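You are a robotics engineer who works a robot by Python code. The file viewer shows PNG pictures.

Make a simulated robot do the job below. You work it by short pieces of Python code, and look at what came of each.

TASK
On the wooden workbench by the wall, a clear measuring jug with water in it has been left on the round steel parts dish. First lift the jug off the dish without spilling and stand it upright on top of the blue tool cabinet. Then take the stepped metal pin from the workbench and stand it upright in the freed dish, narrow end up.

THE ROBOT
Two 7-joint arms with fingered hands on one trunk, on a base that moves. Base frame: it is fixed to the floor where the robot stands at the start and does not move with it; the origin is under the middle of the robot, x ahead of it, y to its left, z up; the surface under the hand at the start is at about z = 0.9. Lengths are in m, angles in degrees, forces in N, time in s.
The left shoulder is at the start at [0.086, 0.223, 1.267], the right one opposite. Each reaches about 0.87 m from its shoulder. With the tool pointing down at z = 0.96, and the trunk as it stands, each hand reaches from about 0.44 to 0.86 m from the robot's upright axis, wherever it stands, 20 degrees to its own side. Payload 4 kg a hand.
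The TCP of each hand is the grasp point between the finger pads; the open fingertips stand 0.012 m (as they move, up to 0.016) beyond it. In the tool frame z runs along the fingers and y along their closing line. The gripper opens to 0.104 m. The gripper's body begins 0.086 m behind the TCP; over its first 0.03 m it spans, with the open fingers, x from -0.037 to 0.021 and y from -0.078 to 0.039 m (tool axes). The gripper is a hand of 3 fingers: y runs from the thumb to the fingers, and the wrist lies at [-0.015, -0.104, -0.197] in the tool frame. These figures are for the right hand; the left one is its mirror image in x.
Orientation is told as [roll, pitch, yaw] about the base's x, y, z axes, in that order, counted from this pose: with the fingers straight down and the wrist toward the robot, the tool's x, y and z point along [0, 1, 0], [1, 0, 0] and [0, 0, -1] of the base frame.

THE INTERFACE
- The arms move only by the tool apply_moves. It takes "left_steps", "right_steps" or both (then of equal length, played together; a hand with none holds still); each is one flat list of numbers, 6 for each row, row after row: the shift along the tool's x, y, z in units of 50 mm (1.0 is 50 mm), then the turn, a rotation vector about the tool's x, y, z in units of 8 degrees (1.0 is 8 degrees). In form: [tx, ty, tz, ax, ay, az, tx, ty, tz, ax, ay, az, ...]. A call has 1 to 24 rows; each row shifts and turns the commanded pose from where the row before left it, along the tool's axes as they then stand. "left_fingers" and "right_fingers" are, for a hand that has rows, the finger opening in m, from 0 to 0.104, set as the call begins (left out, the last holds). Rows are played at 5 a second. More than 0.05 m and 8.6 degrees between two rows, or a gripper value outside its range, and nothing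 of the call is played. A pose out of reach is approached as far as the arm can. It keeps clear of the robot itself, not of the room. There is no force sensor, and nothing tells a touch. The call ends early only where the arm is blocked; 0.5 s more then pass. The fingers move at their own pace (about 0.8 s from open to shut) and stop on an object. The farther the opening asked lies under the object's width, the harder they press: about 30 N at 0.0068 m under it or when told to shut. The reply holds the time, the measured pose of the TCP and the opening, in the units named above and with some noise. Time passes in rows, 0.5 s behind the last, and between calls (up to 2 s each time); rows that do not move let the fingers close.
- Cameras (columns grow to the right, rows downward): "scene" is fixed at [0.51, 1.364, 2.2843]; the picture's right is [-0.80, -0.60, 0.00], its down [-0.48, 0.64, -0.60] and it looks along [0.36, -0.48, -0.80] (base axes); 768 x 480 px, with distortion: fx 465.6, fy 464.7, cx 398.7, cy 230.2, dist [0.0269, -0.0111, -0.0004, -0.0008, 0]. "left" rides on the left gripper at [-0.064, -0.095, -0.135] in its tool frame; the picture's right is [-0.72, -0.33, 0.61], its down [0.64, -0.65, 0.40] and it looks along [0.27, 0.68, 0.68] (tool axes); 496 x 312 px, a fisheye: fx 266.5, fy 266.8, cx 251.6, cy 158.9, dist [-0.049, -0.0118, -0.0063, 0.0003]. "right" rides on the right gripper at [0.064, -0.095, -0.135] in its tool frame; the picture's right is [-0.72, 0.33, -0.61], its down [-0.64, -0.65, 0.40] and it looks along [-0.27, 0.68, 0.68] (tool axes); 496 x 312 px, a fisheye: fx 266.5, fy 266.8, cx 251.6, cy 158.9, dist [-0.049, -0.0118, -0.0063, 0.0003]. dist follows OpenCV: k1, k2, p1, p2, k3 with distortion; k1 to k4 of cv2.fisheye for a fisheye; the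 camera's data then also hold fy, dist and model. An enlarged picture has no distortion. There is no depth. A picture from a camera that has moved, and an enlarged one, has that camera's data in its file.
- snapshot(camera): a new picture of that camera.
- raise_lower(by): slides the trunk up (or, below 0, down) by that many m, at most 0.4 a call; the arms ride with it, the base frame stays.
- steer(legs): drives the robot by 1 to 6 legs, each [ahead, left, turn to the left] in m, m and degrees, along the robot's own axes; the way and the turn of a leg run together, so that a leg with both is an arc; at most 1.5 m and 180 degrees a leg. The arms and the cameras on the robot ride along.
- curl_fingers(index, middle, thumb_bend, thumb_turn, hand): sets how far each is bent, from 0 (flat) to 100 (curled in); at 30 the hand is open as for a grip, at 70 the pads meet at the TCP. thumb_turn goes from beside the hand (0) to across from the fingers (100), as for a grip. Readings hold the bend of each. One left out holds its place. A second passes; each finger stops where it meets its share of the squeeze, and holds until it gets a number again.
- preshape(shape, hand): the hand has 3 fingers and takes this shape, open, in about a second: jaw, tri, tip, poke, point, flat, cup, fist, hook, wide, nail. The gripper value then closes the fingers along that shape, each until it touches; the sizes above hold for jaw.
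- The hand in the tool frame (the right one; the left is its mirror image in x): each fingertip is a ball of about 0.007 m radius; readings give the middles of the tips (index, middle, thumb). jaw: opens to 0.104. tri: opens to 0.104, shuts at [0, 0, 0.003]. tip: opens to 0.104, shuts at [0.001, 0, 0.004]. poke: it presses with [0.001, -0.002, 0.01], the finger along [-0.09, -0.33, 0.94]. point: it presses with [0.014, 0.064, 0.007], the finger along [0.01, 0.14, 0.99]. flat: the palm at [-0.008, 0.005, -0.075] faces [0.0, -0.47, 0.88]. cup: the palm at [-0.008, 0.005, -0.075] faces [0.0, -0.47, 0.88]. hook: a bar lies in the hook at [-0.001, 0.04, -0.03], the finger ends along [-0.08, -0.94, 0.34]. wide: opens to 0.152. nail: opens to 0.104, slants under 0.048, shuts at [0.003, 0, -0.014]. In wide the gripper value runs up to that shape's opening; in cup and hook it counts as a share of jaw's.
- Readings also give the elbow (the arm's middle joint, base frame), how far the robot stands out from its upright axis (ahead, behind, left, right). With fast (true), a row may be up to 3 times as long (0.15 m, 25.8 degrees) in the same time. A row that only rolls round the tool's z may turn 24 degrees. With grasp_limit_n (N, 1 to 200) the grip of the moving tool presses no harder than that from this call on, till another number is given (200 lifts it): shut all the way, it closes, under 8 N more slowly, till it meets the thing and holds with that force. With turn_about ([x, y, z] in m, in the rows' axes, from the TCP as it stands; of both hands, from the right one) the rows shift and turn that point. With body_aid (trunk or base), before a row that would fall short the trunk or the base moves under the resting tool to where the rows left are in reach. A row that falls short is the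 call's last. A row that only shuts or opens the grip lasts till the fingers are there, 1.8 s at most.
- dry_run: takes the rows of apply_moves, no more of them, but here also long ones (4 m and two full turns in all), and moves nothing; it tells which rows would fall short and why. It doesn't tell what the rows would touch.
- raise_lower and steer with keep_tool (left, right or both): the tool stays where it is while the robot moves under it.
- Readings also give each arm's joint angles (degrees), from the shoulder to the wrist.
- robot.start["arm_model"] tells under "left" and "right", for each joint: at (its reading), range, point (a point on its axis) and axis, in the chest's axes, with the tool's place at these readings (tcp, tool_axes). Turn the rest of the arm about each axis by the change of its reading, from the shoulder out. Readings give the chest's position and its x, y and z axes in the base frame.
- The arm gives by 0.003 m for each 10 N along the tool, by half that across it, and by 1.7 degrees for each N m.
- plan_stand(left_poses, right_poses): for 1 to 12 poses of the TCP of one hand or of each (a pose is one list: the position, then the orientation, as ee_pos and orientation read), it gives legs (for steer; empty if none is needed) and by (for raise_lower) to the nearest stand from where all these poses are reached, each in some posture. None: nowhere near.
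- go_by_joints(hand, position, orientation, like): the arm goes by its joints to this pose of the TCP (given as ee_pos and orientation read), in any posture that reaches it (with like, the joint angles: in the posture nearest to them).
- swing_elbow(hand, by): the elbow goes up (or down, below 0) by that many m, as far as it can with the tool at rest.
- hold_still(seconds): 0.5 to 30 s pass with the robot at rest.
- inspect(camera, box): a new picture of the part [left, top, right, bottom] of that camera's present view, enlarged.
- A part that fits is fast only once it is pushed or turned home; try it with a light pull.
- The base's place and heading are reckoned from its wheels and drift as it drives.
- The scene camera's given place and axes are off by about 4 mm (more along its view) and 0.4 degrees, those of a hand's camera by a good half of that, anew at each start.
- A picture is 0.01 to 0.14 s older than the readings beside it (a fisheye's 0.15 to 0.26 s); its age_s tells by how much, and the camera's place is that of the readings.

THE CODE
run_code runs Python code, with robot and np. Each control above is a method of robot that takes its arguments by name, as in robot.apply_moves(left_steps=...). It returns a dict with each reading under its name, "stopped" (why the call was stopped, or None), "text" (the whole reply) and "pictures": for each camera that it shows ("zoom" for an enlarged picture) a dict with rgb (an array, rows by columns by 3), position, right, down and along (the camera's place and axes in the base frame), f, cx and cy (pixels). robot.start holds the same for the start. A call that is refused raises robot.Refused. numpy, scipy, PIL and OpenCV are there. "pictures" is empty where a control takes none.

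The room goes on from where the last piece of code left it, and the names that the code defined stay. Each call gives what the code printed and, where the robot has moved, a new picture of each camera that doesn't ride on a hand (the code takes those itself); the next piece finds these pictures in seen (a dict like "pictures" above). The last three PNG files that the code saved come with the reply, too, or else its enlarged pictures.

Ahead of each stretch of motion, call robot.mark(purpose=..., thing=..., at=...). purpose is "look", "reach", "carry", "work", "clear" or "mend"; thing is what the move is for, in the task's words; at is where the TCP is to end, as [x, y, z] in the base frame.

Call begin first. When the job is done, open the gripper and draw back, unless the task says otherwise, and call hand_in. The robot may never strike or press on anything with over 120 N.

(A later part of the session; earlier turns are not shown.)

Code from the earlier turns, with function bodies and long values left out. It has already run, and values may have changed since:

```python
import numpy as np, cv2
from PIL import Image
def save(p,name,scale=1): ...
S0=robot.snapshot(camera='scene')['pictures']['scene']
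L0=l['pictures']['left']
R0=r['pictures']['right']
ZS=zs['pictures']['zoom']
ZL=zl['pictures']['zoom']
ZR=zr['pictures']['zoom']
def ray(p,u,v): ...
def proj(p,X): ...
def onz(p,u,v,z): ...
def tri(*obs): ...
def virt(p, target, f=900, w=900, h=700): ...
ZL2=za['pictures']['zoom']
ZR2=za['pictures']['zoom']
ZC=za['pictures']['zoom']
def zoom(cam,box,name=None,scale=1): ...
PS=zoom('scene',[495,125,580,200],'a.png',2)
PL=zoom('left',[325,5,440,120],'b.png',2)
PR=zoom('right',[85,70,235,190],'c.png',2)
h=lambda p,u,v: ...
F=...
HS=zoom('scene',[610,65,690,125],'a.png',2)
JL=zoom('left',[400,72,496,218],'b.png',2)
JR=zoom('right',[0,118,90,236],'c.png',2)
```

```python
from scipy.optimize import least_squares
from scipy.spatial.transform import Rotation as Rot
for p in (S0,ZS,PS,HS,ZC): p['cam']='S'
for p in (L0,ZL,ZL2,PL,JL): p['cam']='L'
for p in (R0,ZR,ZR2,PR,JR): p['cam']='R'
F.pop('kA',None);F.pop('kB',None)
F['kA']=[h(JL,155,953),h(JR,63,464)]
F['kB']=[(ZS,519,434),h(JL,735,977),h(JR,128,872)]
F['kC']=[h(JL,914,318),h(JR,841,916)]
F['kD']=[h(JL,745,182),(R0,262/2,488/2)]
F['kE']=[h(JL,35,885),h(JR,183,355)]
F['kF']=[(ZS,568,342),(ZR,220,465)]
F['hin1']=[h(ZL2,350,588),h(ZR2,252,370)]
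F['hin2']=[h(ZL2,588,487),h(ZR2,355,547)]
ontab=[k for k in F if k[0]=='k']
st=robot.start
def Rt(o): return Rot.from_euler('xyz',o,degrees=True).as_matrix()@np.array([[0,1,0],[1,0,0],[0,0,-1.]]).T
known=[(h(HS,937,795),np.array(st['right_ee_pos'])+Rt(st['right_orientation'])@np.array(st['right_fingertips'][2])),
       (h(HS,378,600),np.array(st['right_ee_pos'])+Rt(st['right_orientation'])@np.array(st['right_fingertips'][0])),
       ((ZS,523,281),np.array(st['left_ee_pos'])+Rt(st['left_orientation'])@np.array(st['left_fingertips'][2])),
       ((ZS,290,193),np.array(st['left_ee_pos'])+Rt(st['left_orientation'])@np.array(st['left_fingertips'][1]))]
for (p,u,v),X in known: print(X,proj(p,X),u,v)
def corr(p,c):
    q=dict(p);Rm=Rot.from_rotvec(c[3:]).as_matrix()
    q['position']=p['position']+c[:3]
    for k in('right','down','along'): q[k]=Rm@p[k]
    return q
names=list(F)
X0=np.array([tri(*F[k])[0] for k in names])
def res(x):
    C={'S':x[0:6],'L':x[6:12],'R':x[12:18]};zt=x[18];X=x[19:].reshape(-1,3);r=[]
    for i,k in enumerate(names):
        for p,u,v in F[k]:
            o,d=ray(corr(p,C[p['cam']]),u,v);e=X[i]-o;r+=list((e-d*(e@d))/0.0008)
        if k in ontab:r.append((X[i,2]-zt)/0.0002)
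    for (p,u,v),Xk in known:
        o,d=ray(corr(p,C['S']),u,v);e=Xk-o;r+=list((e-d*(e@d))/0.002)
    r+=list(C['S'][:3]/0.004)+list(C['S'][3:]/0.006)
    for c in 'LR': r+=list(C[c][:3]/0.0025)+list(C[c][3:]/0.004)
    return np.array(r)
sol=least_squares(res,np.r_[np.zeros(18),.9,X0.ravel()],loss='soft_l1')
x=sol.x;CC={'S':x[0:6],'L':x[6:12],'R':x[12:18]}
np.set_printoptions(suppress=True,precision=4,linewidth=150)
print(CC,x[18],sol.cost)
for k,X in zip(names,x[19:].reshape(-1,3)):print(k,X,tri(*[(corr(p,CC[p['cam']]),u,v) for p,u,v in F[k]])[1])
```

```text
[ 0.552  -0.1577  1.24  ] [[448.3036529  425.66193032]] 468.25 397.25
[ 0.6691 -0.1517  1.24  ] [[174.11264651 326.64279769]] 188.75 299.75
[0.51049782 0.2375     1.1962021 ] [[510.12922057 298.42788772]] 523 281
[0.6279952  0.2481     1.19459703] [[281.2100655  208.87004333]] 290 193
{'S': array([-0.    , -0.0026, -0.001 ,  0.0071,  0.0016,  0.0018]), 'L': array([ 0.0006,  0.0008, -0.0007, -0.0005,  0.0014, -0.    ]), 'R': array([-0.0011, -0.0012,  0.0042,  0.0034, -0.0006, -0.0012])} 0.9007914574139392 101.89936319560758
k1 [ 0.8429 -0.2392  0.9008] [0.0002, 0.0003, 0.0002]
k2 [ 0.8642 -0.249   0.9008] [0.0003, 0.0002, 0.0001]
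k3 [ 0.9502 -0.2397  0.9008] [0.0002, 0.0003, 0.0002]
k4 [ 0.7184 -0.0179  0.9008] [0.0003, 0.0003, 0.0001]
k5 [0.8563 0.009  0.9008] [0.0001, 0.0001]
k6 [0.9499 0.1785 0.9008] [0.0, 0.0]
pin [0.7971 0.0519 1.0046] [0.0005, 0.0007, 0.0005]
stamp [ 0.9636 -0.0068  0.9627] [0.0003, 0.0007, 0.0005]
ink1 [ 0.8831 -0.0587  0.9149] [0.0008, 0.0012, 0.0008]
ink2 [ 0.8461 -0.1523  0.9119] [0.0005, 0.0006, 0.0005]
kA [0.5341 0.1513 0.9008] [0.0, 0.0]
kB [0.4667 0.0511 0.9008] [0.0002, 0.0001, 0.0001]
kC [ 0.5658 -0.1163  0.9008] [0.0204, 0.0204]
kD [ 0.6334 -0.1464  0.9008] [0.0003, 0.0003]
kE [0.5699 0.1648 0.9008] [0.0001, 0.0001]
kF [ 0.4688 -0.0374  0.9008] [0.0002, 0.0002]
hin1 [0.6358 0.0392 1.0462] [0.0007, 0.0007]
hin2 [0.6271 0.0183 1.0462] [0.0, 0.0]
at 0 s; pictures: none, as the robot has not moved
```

```python
F.pop('kC');ontab.remove('kC');names=list(F);X0=np.array([tri(*F[k])[0] for k in names])
sol=least_squares(res,np.r_[np.zeros(18),.9,X0.ravel()],loss='soft_l1')
x=sol.x;CC={'S':x[0:6],'L':x[6:12],'R':x[12:18]};print(CC,x[18],sol.cost)
c=lambda p:corr(p,CC[p['cam']])
def fitc(obs,x0,fixz=None):
    def f(x):
        z=x[2] if fixz is None else fixz
        return [np.linalg.norm(onz(c(p),u,v,z)[:2]-x[:2])-x[3] for p,u,v in obs]+[(x[2]-z)]
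    s=least_squares(f,x0);return s.x,np.abs(s.fun).max()
rim=[h(JL,*q) for q in [(36,470),(60,385),(120,315),(300,233),(430,217),(560,231),(680,276),(760,345),(788,425),(770,500),(50,540)]]+[h(JR,*q) for q in [(450,145),(300,160),(600,162),(700,200),(790,275),(822,360),(800,430),(700,520),(560,580),(180,197)]]
print('rim',fitc(rim,[.57,.05,1.05,.06]))
dish=[h(JL,*q) for q in [(36,630),(370,421),(718,665),(390,870),(150,810),(620,808),(200,447),(580,470)]]+[h(JR,*q) for q in [(146,570),(560,300),(876,490),(460,757),(250,715),(750,675),(300,370),(780,350)]]+[(ZS,*q) for q in [(243,280),(345,215),(494,335),(400,402),(300,368)]]
print('dish',fitc(dish,[.57,.05,.93,.08]))
wat=[h(JL,*q) for q in [(114,610),(330,460),(586,620),(360,770),(200,738),(500,497)]]+[h(JR,*q) for q in [(280,530),(570,343),(787,480),(510,660),(700,375),(370,630)]]+[(ZS,*q) for q in [(291,275),(360,227),(463,305),(395,354)]]
print('water',fitc(wat,[.57,.05,.95,.055]))
flo=[h(JL,*q) for q in [(81,655),(350,851),(615,690),(180,805),(520,815)]]+[h(JR,*q) for q in [(270,580),(510,728),(832,515),(720,672),(350,692)]]
print('dish floor',fitc(flo,[.57,.05,.905,.06]))
bot=[h(JL,*q) for q in [(340,803),(200,768),(470,775)]]+[h(JR,*q) for q in [(540,676),(700,640),(780,545)]]+[(ZS,*q) for q in [(370,391),(300,360),(420,378),(277,315)]]
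print('jug bottom',fitc(bot,[.57,.05,.905,.05],.905))
pt=[h(PS,*q) for q in [(822,555),(885,516),(958,577),(900,614)]]+[h(PL,*q) for q in [(131,695),(215,630),(250,665),(170,725)]]+[h(PR,*q) for q in [(187,265),(245,225),(339,300),(285,335)]]
print('pintop',fitc(pt,[.797,.05,1.0,.018]))
ps=[h(PS,*q) for q in [(773,645),(860,714),(941,665),(810,695)]]+[h(PL,*q) for q in [(150,768),(200,800),(292,725),(260,778)]]+[h(PR,*q) for q in [(148,335),(260,418),(328,372),(190,392)]]
print('pinstep',fitc(ps,[.797,.05,.97,.024]))
pb=[h(PS,*q) for q in [(725,790),(815,856),(880,830),(755,838)]]+[h(PL,*q) for q in [(245,892),(330,830),(300,876)]]+[h(PR,*q) for q in [(122,450),(215,517),(275,497),(160,500)]]
print('pinbot',fitc(pb,[.797,.05,.9,.024]))
print('handle tip',tri((c(ZS),263,200),h(c(ZL2),360,770),h(c(ZR2),640,690)))
print('handle bend',tri(h(c(ZL2),330,350),h(c(ZR2),700,400)))
print('spout',onz(c(JL),490/2,722/2,1.053))
for q in [(335,216),(425,364),(746,180),(645,103)]: print('bench',onz(c(S0),*q,.9008))
for z in (0.9,0.95,1.0):
  print(z,[onz(c(ZC),u/2,v/2,z)[:2] for u,v in [(288,377),(986,78),(1184,435),(381,848)]])
print('foot',onz(c(ZC),1435/2,738/2,0), onz(c(ZC),1240/2,710/2,0.1))
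```

```text
{'S': array([-0.0006, -0.0015, -0.0005,  0.007 ,  0.0011,  0.0017]), 'L': array([ 0.0012,  0.0003, -0.0008, -0.0013,  0.0026, -0.    ]), 'R': array([-0.0014, -0.0012,  0.004 ,  0.0016, -0.0009, -0.0024])} 0.8995830622139505 8.040759258736129
rim (array([0.5802, 0.0502, 1.059 , 0.0591]), np.float64(0.0013920422547957848))
dish (array([0.5796, 0.0499, 0.9419, 0.0746]), np.float64(0.00204784405933707))
water (array([0.5798, 0.0501, 0.9574, 0.0506]), np.float64(0.001675920782089016))
dish floor (array([0.5806, 0.0503, 0.91  , 0.0632]), np.float64(0.0006773871403444598))
jug bottom (array([0.5786, 0.0464, 0.905 , 0.0454]), np.float64(0.006282454068151068))
pintop (array([0.7977, 0.0512, 1.0027, 0.0198]), np.float64(0.0005890177824136936))
pinstep (array([0.7982, 0.0513, 0.965 , 0.0248]), np.float64(0.0014138717999578818))
pinbot (array([0.7983, 0.0511, 0.9001, 0.0244]), np.float64(0.0007036455030196981))
handle tip (array([0.6661, 0.0123, 0.9455]), [0.0009, 0.0008, 0.0006])
handle bend (array([0.6663, 0.0117, 1.0395]), [0.0004, 0.0004])
spout [0.5184 0.0824 1.053 ]
bench [1.3521 0.6424 0.9008]
bench [0.7536 0.9093 0.9008]
bench [ 0.1668 -0.4606  0.9008]
bench [ 0.6492 -0.6926  0.9008]
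0.9 [array([1.7468, 1.4199]), array([1.4652, 0.7648]), array([1.0217, 0.9548]), array([1.3063, 1.6102])]
0.95 [array([1.7021, 1.4179]), array([1.4306, 0.7864]), array([1.0032, 0.9695]), array([1.2775, 1.6013])]
1.0 [array([1.6574, 1.4158]), array([1.3961, 0.808 ]), array([0.9847, 0.9842]), array([1.2487, 1.5923])]
foot [0.7886 0.8253 0.    ] [1.0038 0.9738 0.1   ]
at 0 s; pictures: none, as the robot has not moved
```

```python
def onplane(p,u,v,P,n):
    o,d=ray(p,u,v);return o+d*((P-o)@n)/(d@n)
Rr=Rt(st['right_orientation']);Pr=np.array(st['right_ee_pos'])
for nm,(u,v),xo in [('th tip',(937,795),0),('th j3',(937,728),.008),('th j2',(962,575),0),('th j1',(968,420),0),('ix tip',(378,600),.006),('ix j3',(420,570),.016),('ix j2',(503,497),.02),('ix j1',(645,345),.022),('mid j3',(388,505),-.004),('mid j2',(450,398),-.004),('wristring',(1215,200),0.0),('cam',(1410,460),.064)]:
    X=onplane(c(HS),u/2,v/2,Pr+Rr[:,0]*xo,Rr[:,0]);print(nm,Rr.T@(X-Pr))
for nm,q in [('FL',(588,374)),('FR',(617,315)),('BL',(693,440))]: print(nm,onz(c(S0),*q,0.06))
for nm,q,z in [('gauge base',(401,210),.95),('gauge top',(402,149),1.25),('goggles',(452,303),.93),('spray',(600,118),.92),('oil',(568,130),.91)]: print(nm,onz(c(S0),*q,z))
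AM=st['arm_model']
def fk(hand,q,chest=np.array([0.0038,-0.0008,1.2584]),Rc=np.eye(3)):
    m=AM[hand];Rm=np.eye(3);t=np.zeros(3);pts=[]
    for i in range(7):
        p=np.array(m['point'][i]);a=np.array(m['axis'][i]);a=a/np.linalg.norm(a)
        pts.append(Rm@p+t)
        Ri=Rot.from_rotvec(a*np.radians(q[i]-m['at'][i])).as_matrix()
        t=t+Rm@(p-Ri@p);Rm=Rm@Ri
    P=Rm@np.array(m['tcp'])+t;T=Rm@np.array(m['tool_axes']).T
    return chest+Rc@P,Rc@T,chest+np.array(pts)@Rc.T
def ik(hand,P,T,q0,w=0.0003,**kw):
    rg=np.array(AM[hand]['range']);q0=np.clip(np.array(q0,float),rg[:,0]+.1,rg[:,1]-.1)
    def f(q):
        p,t,_=fk(hand,q,**kw);return np.r_[(p-P)*10,Rot.from_matrix(t@T.T).as_rotvec()*2,(q-q0)*w]
    s=least_squares(f,q0,bounds=(rg[:,0],rg[:,1]));return s.x,np.linalg.norm(s.fun[:6])
def side(psi,pitch):
    psi,pitch=np.radians([psi,pitch]);z=np.array([np.cos(psi)*np.cos(pitch),np.sin(psi)*np.cos(pitch),-np.sin(pitch)]);y=np.array([-np.sin(psi),np.cos(psi),0]);return np.stack([np.cross(y,z),y,z],1)
def eul(T): return Rot.from_matrix(T@np.array([[0,1,0],[1,0,0],[0,0,-1.]])).as_euler('xyz',degrees=True)
JUG=np.array([0.580,0.050,1.0])
for psi in (-24,-40,-55,-70):
    q,e=ik('left',JUG,side(psi,10),st['left_joint angles']);print(psi,q.round(0),round(e,3),fk('left',q)[2][[3,5]].ravel(),eul(side(psi,10)))
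zoom('scene',[560,270,768,470],'a.png',2);
```

```text
th tip [-0.     -0.0597  0.002 ]
th j3 [ 0.008  -0.0535 -0.0179]
th j2 [ 0.     -0.0429 -0.0471]
th j1 [ 0.     -0.0296 -0.0795]
ix tip [0.006  0.0585 0.0035]
ix j3 [ 0.016   0.0523 -0.0137]
ix j2 [ 0.02    0.0432 -0.0394]
ix j1 [ 0.022   0.0311 -0.084 ]
mid j3 [-0.004   0.0661 -0.0118]
mid j2 [-0.004   0.064  -0.0404]
wristring [ 0.     -0.0503 -0.1408]
cam [ 0.064  -0.1053 -0.1438]
FL [0.2478 0.2056 0.06  ]
FR [ 0.2533 -0.1772  0.06  ]
BL [-0.238   0.2073  0.06  ]
gauge base [1.1463 0.5026 0.95  ]
gauge top [1.1476 0.4959 1.25  ]
goggles [0.7937 0.7011 0.93  ]
spray [ 0.7685 -0.45    0.92  ]
oil [ 0.85   -0.3085  0.91  ]
-24 [ 21.  23. -54. 110. -49. -80. 161.] 0.001 [0.2089 0.3174 0.9829 0.3576 0.0347 1.0195] [-80.   0.  66.]
-40 [-12. -23. -11. 113. -11. -23.  70.] 0.001 [0.045  0.0936 0.9668 0.362  0.0967 1.0194] [-80.  -0.  50.]
-55 [ -6. -12.  -6. 113.  23. -32.  49.] 0.001 [0.0685 0.1525 0.9462 0.3815 0.1514 1.0194] [-80.   0.  35.]
-70 [  1.   2.  -5. 109.  48. -38.  41.] 0.0 [0.1046 0.2304 0.94   0.4145 0.1993 1.0194] [-80.   0.  20.]
at 0 s; pictures: a.png
```

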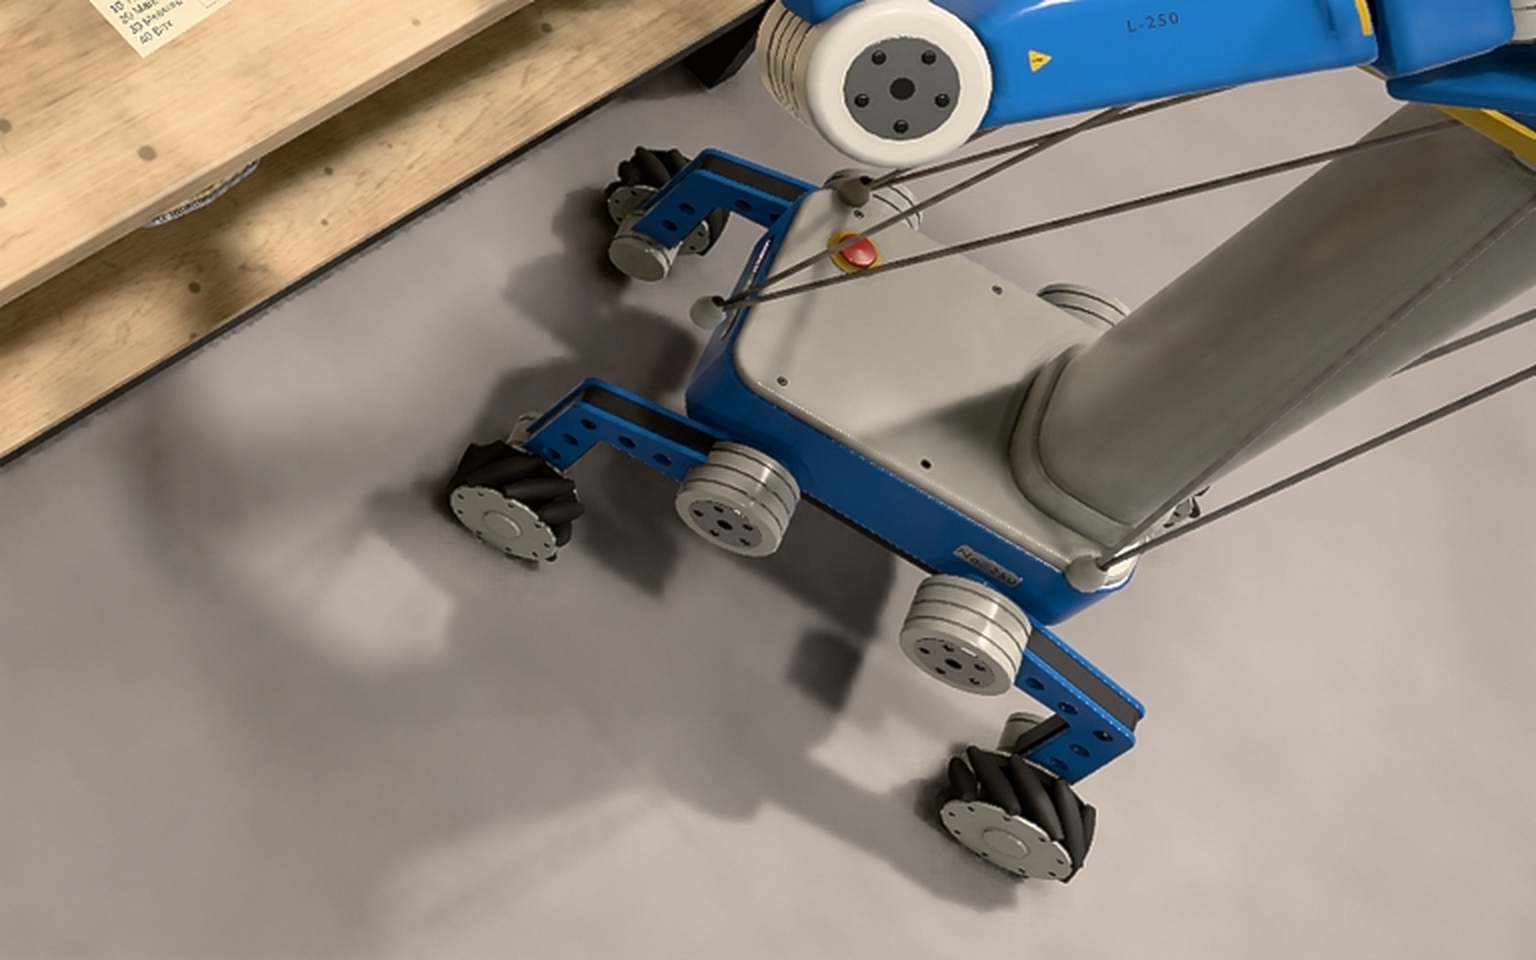

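```python
from scipy.spatial.transform import Slerp
last=dict(robot.start)
def upd(r):
    last.update({k:v for k,v in r.items() if k not in('pictures',)});return r
def pose(hand): return np.array(last[hand+'_ee_pos'],float),Rt(last[hand+'_orientation'])
def rows(poses,P,T):
    out=[]
    for Pn,Tn in poses:
        out+=list(T.T@(Pn-P)/0.05)+list(np.degrees(Rot.from_matrix(T.T@Tn).as_rotvec())/8);P,T=Pn,Tn
    return [float(v) for v in out]
def bez(pts,s):
    pts=[np.array(p,float) for p in pts]
    while len(pts)>1: pts=[a*(1-s)+b*s for a,b in zip(pts,pts[1:])]
    return pts[0]
def ease(s,a=0.25):
    v=1/(1-a)
    return v*s*s/(2*a) if s<a else (1-v*(1-s)**2/(2*a) if s>1-a else v*(s-a/2))
def path(pts,T0,T1,n,rot_end=1.0,a=0.25):
    sl=Slerp([0,1],Rot.from_matrix([T0,T1]))
    return [(bez(pts,ease(i/n,a)),sl(ease(min(1,i/n/rot_end),a)).as_matrix()) for i in range(1,n+1)]
def mx(rw):
    a=np.array(rw).reshape(-1,6);return len(a),np.linalg.norm(a[:,:3],axis=1).max()*.05,np.linalg.norm(a[:,3:],axis=1).max()*8
# hand spheres (left, wide)
def seg(a,b,r0,r1,n=8): return [(np.array(a)*(1-s)+np.array(b)*s,r0*(1-s)+r1*s) for s in np.linspace(0,1,n)]
HW=seg([0,-.03,-.08],[0,-.083,-.013],.018,.009)+seg([-.012,.031,-.084],[-.008,.083,-.013],.012,.009)+seg([.015,.035,-.084],[.012,.085,-.013],.013,.009)+seg([.008,.02,-.1],[.008,-.06,-.14],.028,.04)+[(np.array([-.064,-.1,-.14]),.025),(np.array([.015,-.104,-.197]),.065)]
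jp=[[.580+(.049+.011*(z-.905)/.154)*np.cos(a),.05+(.049+.011*(z-.905)/.154)*np.sin(a),z] for z in np.linspace(.905,1.06,20) for a in np.radians(np.arange(0,360,10))]
jp+=[[.58+(.056+.02*s*(1-abs(da)/40))*np.cos(np.radians(156+da)),.05+(.056+.02*s*(1-abs(da)/40))*np.sin(np.radians(156+da)),1.0+.06*s] for s in np.linspace(0,1,6) for da in range(-30,31,10)]
jp=np.array(jp)
def clr(P,T): return min(np.linalg.norm(jp-(P+T@q),axis=1).min()-r for q,r in HW), min((P+T@q)[2]-r-.9 for q,r in HW)
Tg=side(-48,8); Pg=np.array([.580,.050,1.005])-0.008*Tg[:,2]
Ppre=Pg-0.075*Tg[:,2]
P0,T0=pose('left')
A=path([P0,[0.52,0.21,1.11],Pg-0.15*Tg[:,2],Ppre],T0,Tg,17,rot_end=.95,a=.2)
print(mx(rows(A,P0,T0)))
for P,T in A+[(Pg,Tg)]: print(P,np.round(clr(P,T),3))
rw=rows(A+[(Pg,Tg)],P0,T0)
d=robot.dry_run(left_steps=rw);print(d['text'],{k:v for k,v in d.items() if k!='text'})
```

```text
(17, np.float64(0.021936077003237735), np.float64(7.000122817705276))
[0.5674 0.2367 1.1946] [0.19  0.298]
[0.5627 0.2339 1.1861] [0.184 0.288]
[0.5549 0.2291 1.1721] [0.173 0.272]
[0.5449 0.2222 1.1538] [0.16  0.251]
[0.5354 0.2147 1.1355] [0.146 0.23 ]
[0.5267 0.2067 1.118 ] [0.133 0.21 ]
[0.519  0.1983 1.1013] [0.121 0.192]
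[0.5126 0.1893 1.0855] [0.111 0.175]
[0.5077 0.1799 1.071 ] [0.102 0.16 ]
[0.5046 0.1701 1.0578] [0.095 0.146]
[0.5033 0.1598 1.0461] [0.088 0.135]
[0.5042 0.1492 1.036 ] [0.082 0.125]
[0.5075 0.1381 1.0277] [0.076 0.101]
[0.5131 0.1269 1.0216] [0.068 0.081]
[0.5191 0.1182 1.0183] [0.062 0.069]
[0.5234 0.1129 1.0169] [0.057 0.065]
[0.525  0.1111 1.0166] [0.056 0.064]
[0.5747 0.0559 1.0061] [0.006 0.054]
every row is in reach
left fingertips at the last pose, as now bent (base frame): [[0.619, 0.092, 1.012], [0.619, 0.093, 0.995], [0.531, 0.015, 1.007]] {'stopped': None, 'every row is in reach': '', 'left fingertips at the last pose, as now bent (base frame)': [[0.619, 0.092, 1.012], [0.619, 0.093, 0.995], [0.531, 0.015, 1.007]], 'pictures': {}}
at 0 s; pictures: scene
```

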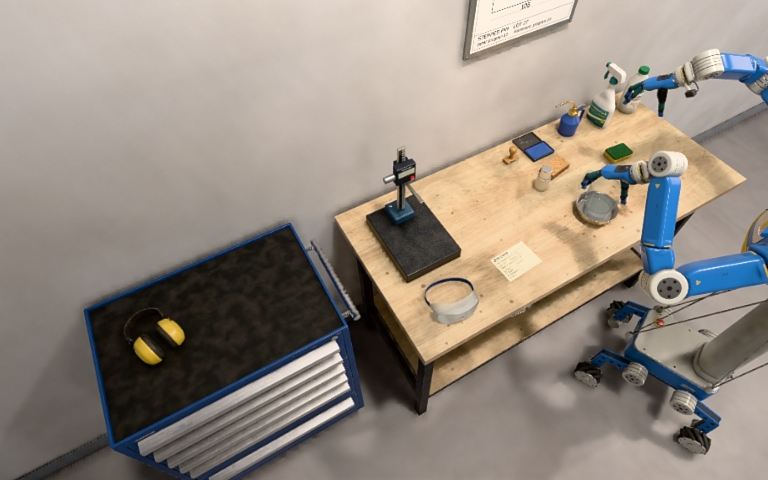

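```python
CL=zoom('left',[100,200,200,312],'a.png',2);CL['cam']='L'
CS=zoom('scene',[275,205,435,335],'b.png',2);CS['cam']='S'
zoom('scene',[455,0,590,70],'c.png',1);
```

```text
at 0 s; pictures: a.png, b.png, c.png
```

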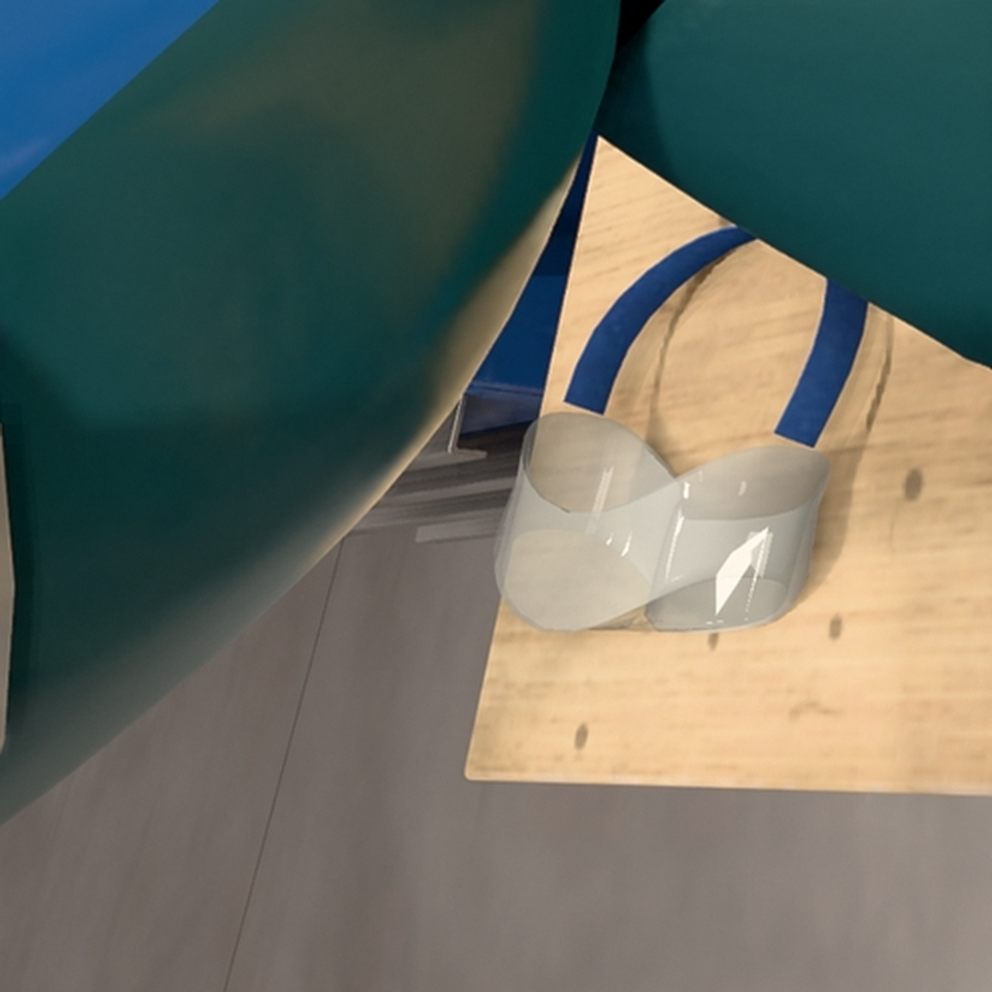

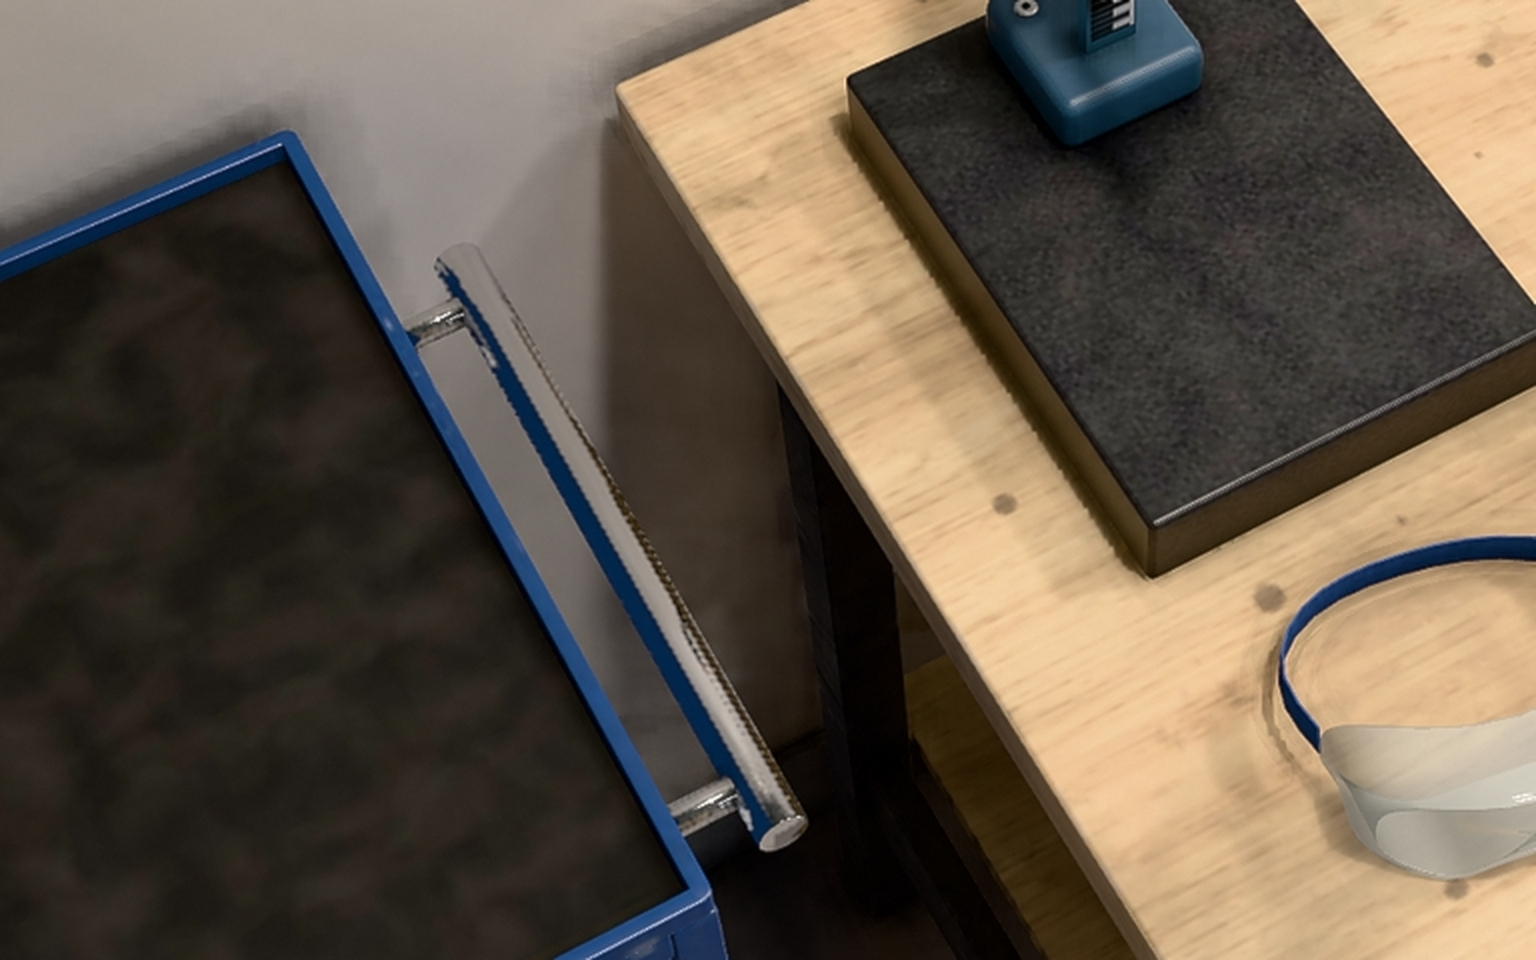

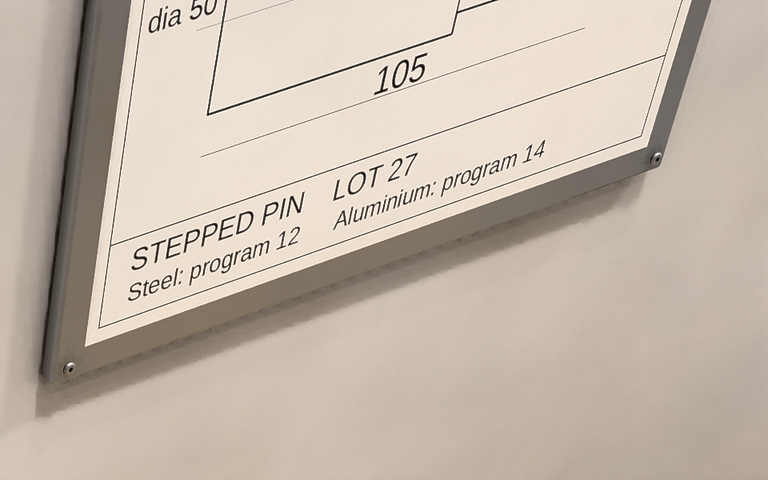

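```python
nn=np.array([np.cos(np.radians(-23.6)),np.sin(np.radians(-23.6)),0]);tt=np.array([-nn[1],nn[0],0])
print('bench corner',onz(c(CL),465/2,779/2,.9),onz(c(S0),425,364,.9))
for z in (.9,.93,.96,.99,1.02):
    X=onz(c(CS),708/2,893/2,z)
    print(z,X,X@nn,X@tt,(proj(c(CL),[[X[0],X[1],zz] for zz in (.8,.75,.7)])*2).ravel(), 'back',onz(c(CS),288/2,130/2,z)@nn)
print(onz(c(CS),617/2,87/2,.9)@nn)
```

```text
bench corner [0.7581 0.8971 0.9   ] [0.7538 0.9091 0.9   ]
0.9 [1.0252 0.9558 0.9   ] 0.5568315339309519 1.2862605153285702 [575.8678 332.535  647.8629 344.2163 715.0134 355.1115] back 1.037501012045134
0.93 [1.014  0.9646 0.93  ] 0.543055103059151 1.2898632512090662 [567.6308 357.0581 640.3022 367.9439 708.0578 378.0934] back 1.013304123067401
0.96 [1.0028 0.9734 0.96  ] 0.5292786721873504 1.2934659870895624 [559.3014 381.8566 632.6595 391.9286 701.0295 401.3157] back 0.9891072340896685
0.99 [0.9917 0.9822 0.99  ] 0.5155022413155496 1.2970687229700584 [550.8779 406.9351 624.9336 416.1745 693.9272 424.7823] back 0.9649103451119357
1.02 [0.9805 0.991  1.02  ] 0.5017258104437488 1.3006714588505544 [542.3588 432.2984 617.1231 440.6859 686.7499 448.4971] back 0.940713456134203
0.9797420304735831
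at 0 s; pictures: none, as the robot has not moved
```

```python
robot.mark(purpose='reach',thing='measuring jug',at=[float(v) for v in Pg])
r=upd(robot.preshape(shape='wide',hand='left'));print(r['text'])
P0,T0=pose('left')
A=path([P0,[0.52,0.21,1.11],Pg-0.15*Tg[:,2],Ppre],T0,Tg,17,rot_end=.95,a=.2)
r=upd(robot.apply_moves(left_steps=rows(A,P0,T0),left_fingers=0.152));print(r['text'])
L1=robot.snapshot(camera='left')['pictures']['left'];save(L1,'a.png',2)
zoom('scene',[560,150,700,260],'b.png',1);
```

```text
time_s: 0.9
left_ee_pos: [0.5693, 0.2375, 1.1972]
left_orientation: [0.0, 0.2, 0.1]
left_grip_width: 0.1497
left_shape: wide
left_bend: [15.0, 18.0, 0.0, 100.0]
left_fingertips: [[-0.0052, 0.0812, -0.0136], [0.0115, 0.0797, -0.0114], [-0.0001, -0.083, -0.0157]]
left_joint angles: [50.0, 49.6, -10.1, 114.2, 51.3, -110.0, 39.0]
left_elbow: [0.3145, 0.4287, 1.1696]
right_ee_pos: [0.6111, -0.1579, 1.2428]
right_orientation: [0.0, 0.0, 0.0]
right_grip_width: 0.1035
right_shape: jaw
right_bend: [30.0, 30.0, 30.0, 97.0]
right_fingertips: [[0.0059, 0.0577, 0.0027], [-0.0109, 0.0588, 0.0041], [-0.0001, -0.0594, 0.0027]]
right_joint angles: [83.4, 62.1, -51.4, 102.7, -109.1, 89.5, -123.9]
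right_elbow: [0.3333, -0.4208, 1.33]
trunk travel left (down, up): [-0.675, 0.265]
robot x, y, heading: [0.0011, 0.0032, 0.1]
stands out: [0.687, 0.335, 0.508, 0.495]
chest position: [0.0037, -0.0009, 1.2584]
chest axes: [[1.0, 0.0, -0.0028], [0.0, 1.0, -0.0001], [0.0028, 0.0001, 1.0]]
time_s: 5.8
left_ee_pos: [0.5241, 0.1102, 1.0181]
left_orientation: [-81.9, 0.0, 42.0]
left_grip_width: 0.1518
left_shape: wide
left_bend: [14.0, 16.0, 0.0, 100.0]
left_fingertips: [[-0.0066, 0.0829, -0.0151], [0.0117, 0.0834, -0.0139], [-0.0001, -0.083, -0.0157]]
left_joint angles: [-15.4, 5.9, -14.2, 127.0, 0.4, -27.5, 87.2]
left_elbow: [0.0097, 0.2492, 0.9455]
right_ee_pos: [0.6104, -0.1582, 1.2432]
right_orientation: [0.0, 0.0, 0.0]
right_grip_width: 0.1035
right_shape: jaw
right_bend: [30.0, 30.0, 30.0, 97.0]
right_fingertips: [[0.0059, 0.0577, 0.0027], [-0.0109, 0.0588, 0.0041], [-0.0001, -0.0594, 0.0027]]
right_joint angles: [83.4, 62.0, -51.5, 102.5, -109.2, 89.5, -124.1]
right_elbow: [0.3376, -0.4216, 1.3299]
left joints allow a turn about the tool's z of: [300.0, -40.0]
trunk travel left (down, up): [-0.675, 0.265]
robot x, y, heading: [0.0011, 0.0032, 0.1]
stands out: [0.687, 0.335, 0.304, 0.496]
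chest position: [0.0014, -0.0008, 1.2588]
chest axes: [[1.0, 0.0, -0.002], [0.0, 1.0, 0.0004], [0.002, -0.0004, 1.0]]
at 6 s; pictures: scene, a.png, b.png
```

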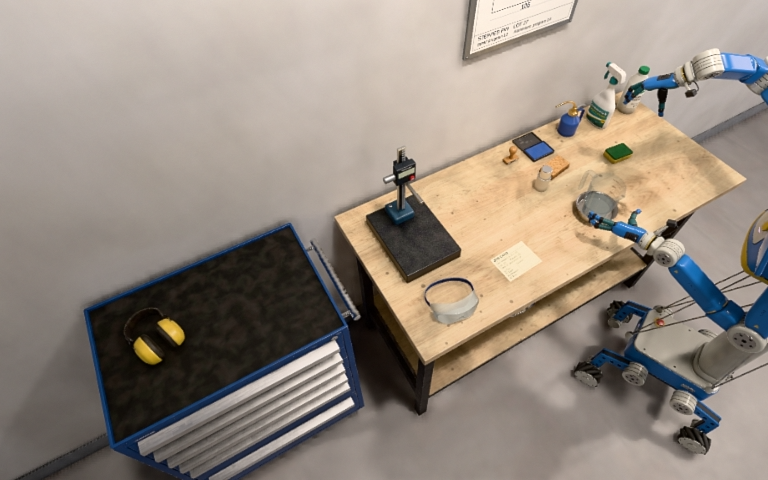

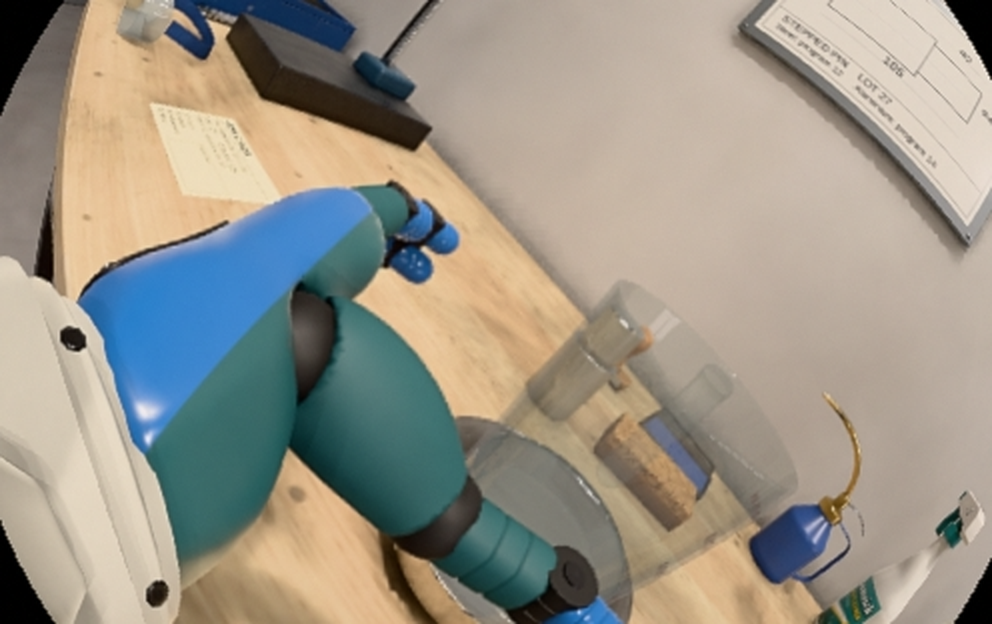

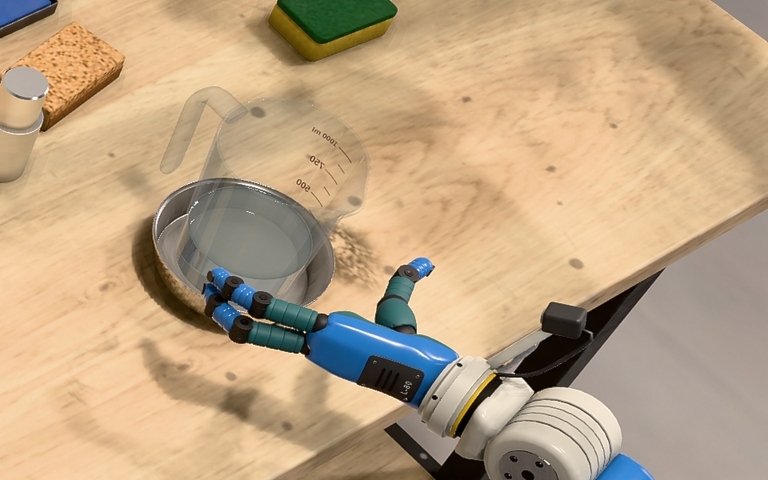

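```python
T0L=Rt(st['left_orientation']);T0R=Rt(st['right_orientation'])
def ch(p,hand):
    T=pose(hand)[1];Tb=T0L if hand=='left' else T0R;cc=CC['L' if hand=='left' else 'R'];M=T@Tb.T
    return corr(p,np.r_[M@cc[:3],M@cc[3:]])
def circ(x,y,z,r,n=90): a=np.linspace(0,2*np.pi,n);return np.stack([x+r*np.cos(a),y+r*np.sin(a),z+0*a],1)
def over(p,curves,name,s=2):
    im=cv2.resize(p['rgb'],None,fx=s,fy=s,interpolation=cv2.INTER_CUBIC)
    for cv in curves:
        for u,v in proj(p,cv)*s+(s-1)/2:
            if abs(u)<5000 and abs(v)<5000: cv2.circle(im,(int(round(u)),int(round(v))),1,(255,0,0),-1)
    Image.fromarray(im).save(name)
cur=[circ(.580,.05,1.059,.0595),circ(.58,.05,.942,.075),circ(.58,.05,.9574,.0506),circ(.58,.05,.904,.048),circ(.798,.051,1.004,.02,30)]
Z=zoom('left',[200,130,410,312]);over(ch(Z,'left'),cur,'a.png')
Z2=zoom('scene',[565,160,655,240]);over(corr(Z2,CC['S']),cur,'b.png')
CL2=ch(zoom('left',[80,0,200,60],'c.png',2),'left')
```

```text
at 6 s; pictures: a.png, b.png, c.png
```

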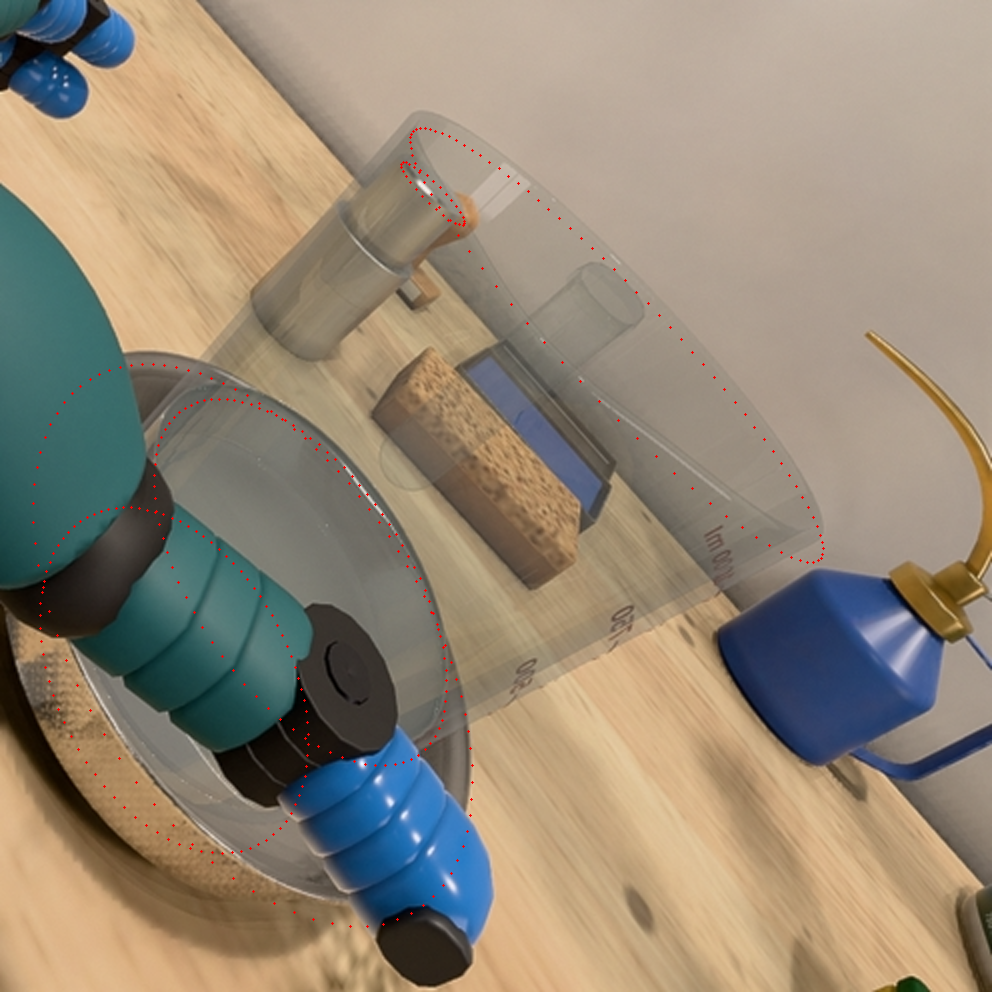

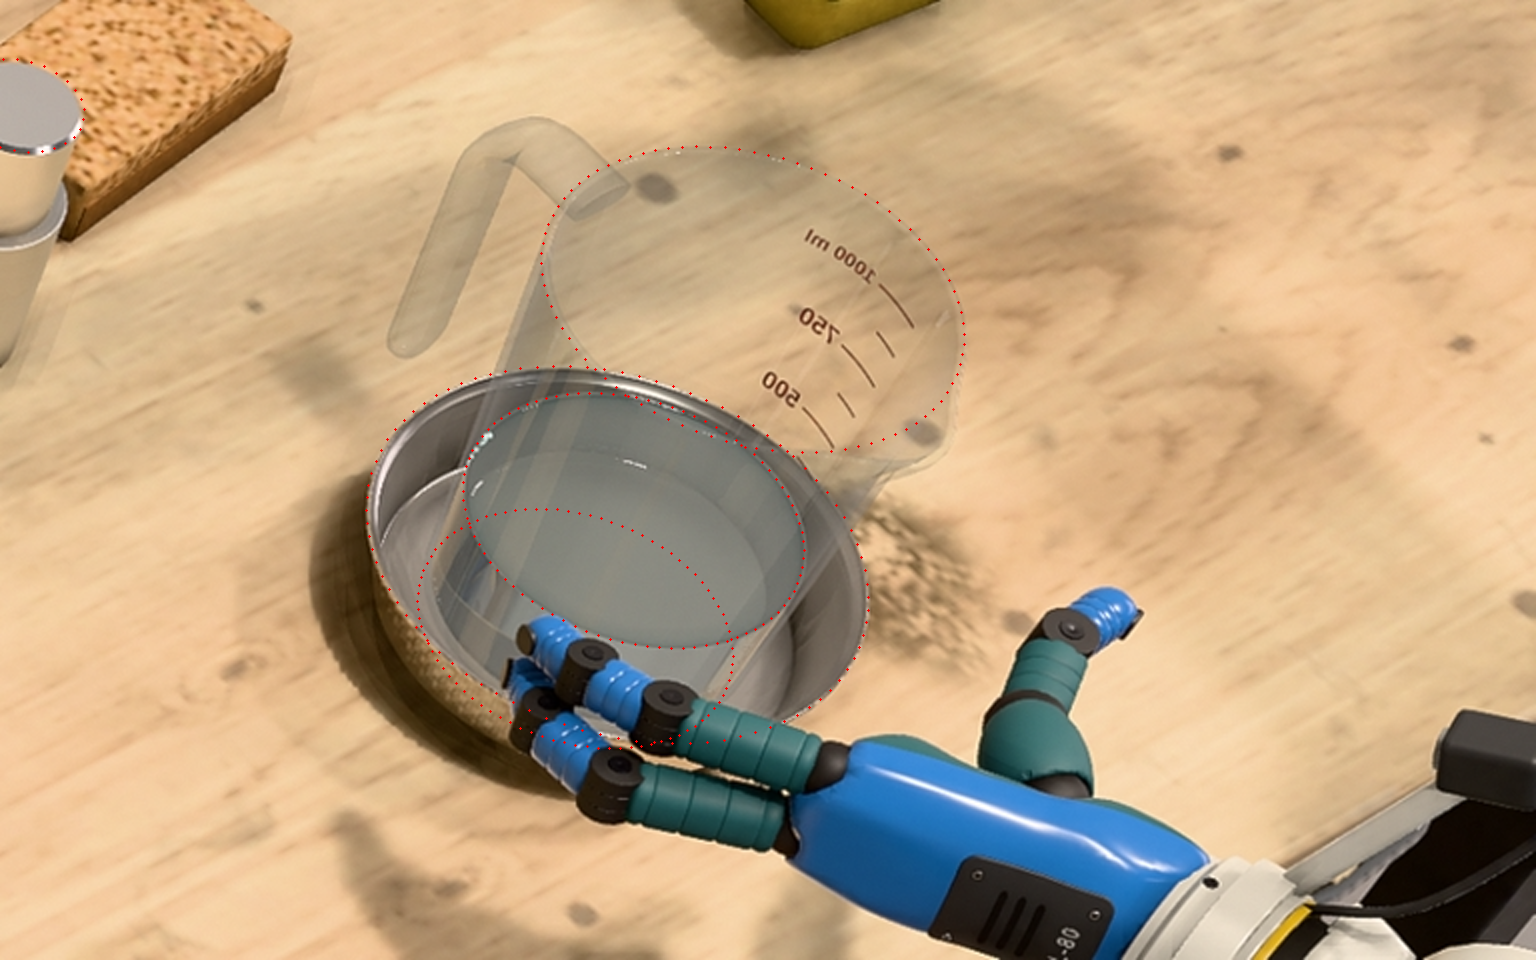

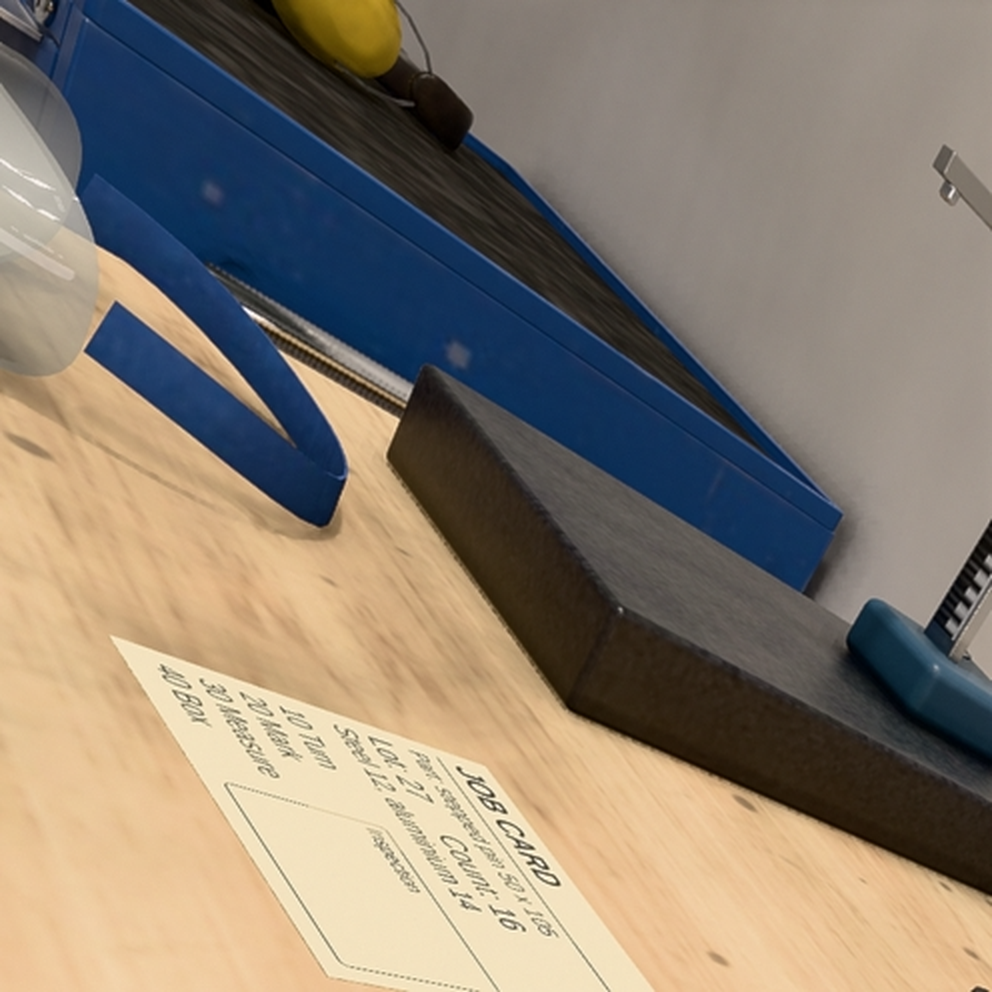

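```python
print('back right',tri(h(CL2,843,514),h(c(CS),290,131)))
print('back left',tri(h(CL2,503,160),h(c(ZC),288,377)))
print('plate',tri(h(CL2,620,610),h(c(CS),1155+0,525)), tri(h(CL2,427,365),h(c(CS),1155,525)),tri(h(CL2,387,457),h(c(CS),1152,577)))
Z2c=corr(Z2,CC['S'])
print('jug bottom',[fitc([h(Z2,*q) for q in [(437,600),(470,640),(705,700),(680,706)]][0:0]+[],[0,0,0,0]) for _ in []])
P0,T0=pose('left')
Pg2=Pg+np.array([0.0005,0.001,0.001])
B=path([P0,Pg2],T0,Tg,6,a=.35)
r=upd(robot.apply_moves(left_steps=rows(B,P0,T0)));print(r['stopped'],r['left_ee_pos'],r['left_orientation'],r['left_fingertips'])
Z=zoom('left',[150,90,400,312],'a.png',2)
Z2=zoom('scene',[565,160,655,240],'b.png',2)
```

```text
back right (array([1.4161, 0.796 , 0.9735]), [0.0012, 0.0012])
back left (array([1.6785, 1.4177, 0.9753]), [0.0016, 0.0016])
plate (array([1.01  , 0.6547, 0.8893]), [0.0357, 0.0357]) (array([0.9618, 0.7151, 0.9522]), [0.001, 0.001]) (array([0.962 , 0.7161, 0.9062]), [0.0008, 0.0008])
jug bottom []
None [0.5739, 0.0573, 1.0063] [-82.4, 0.1, 42.0] [[-0.0066, 0.0829, -0.0151], [0.0117, 0.0834, -0.0139], [-0.0001, -0.083, -0.0157]]
at 8 s; pictures: scene, a.png, b.png
```

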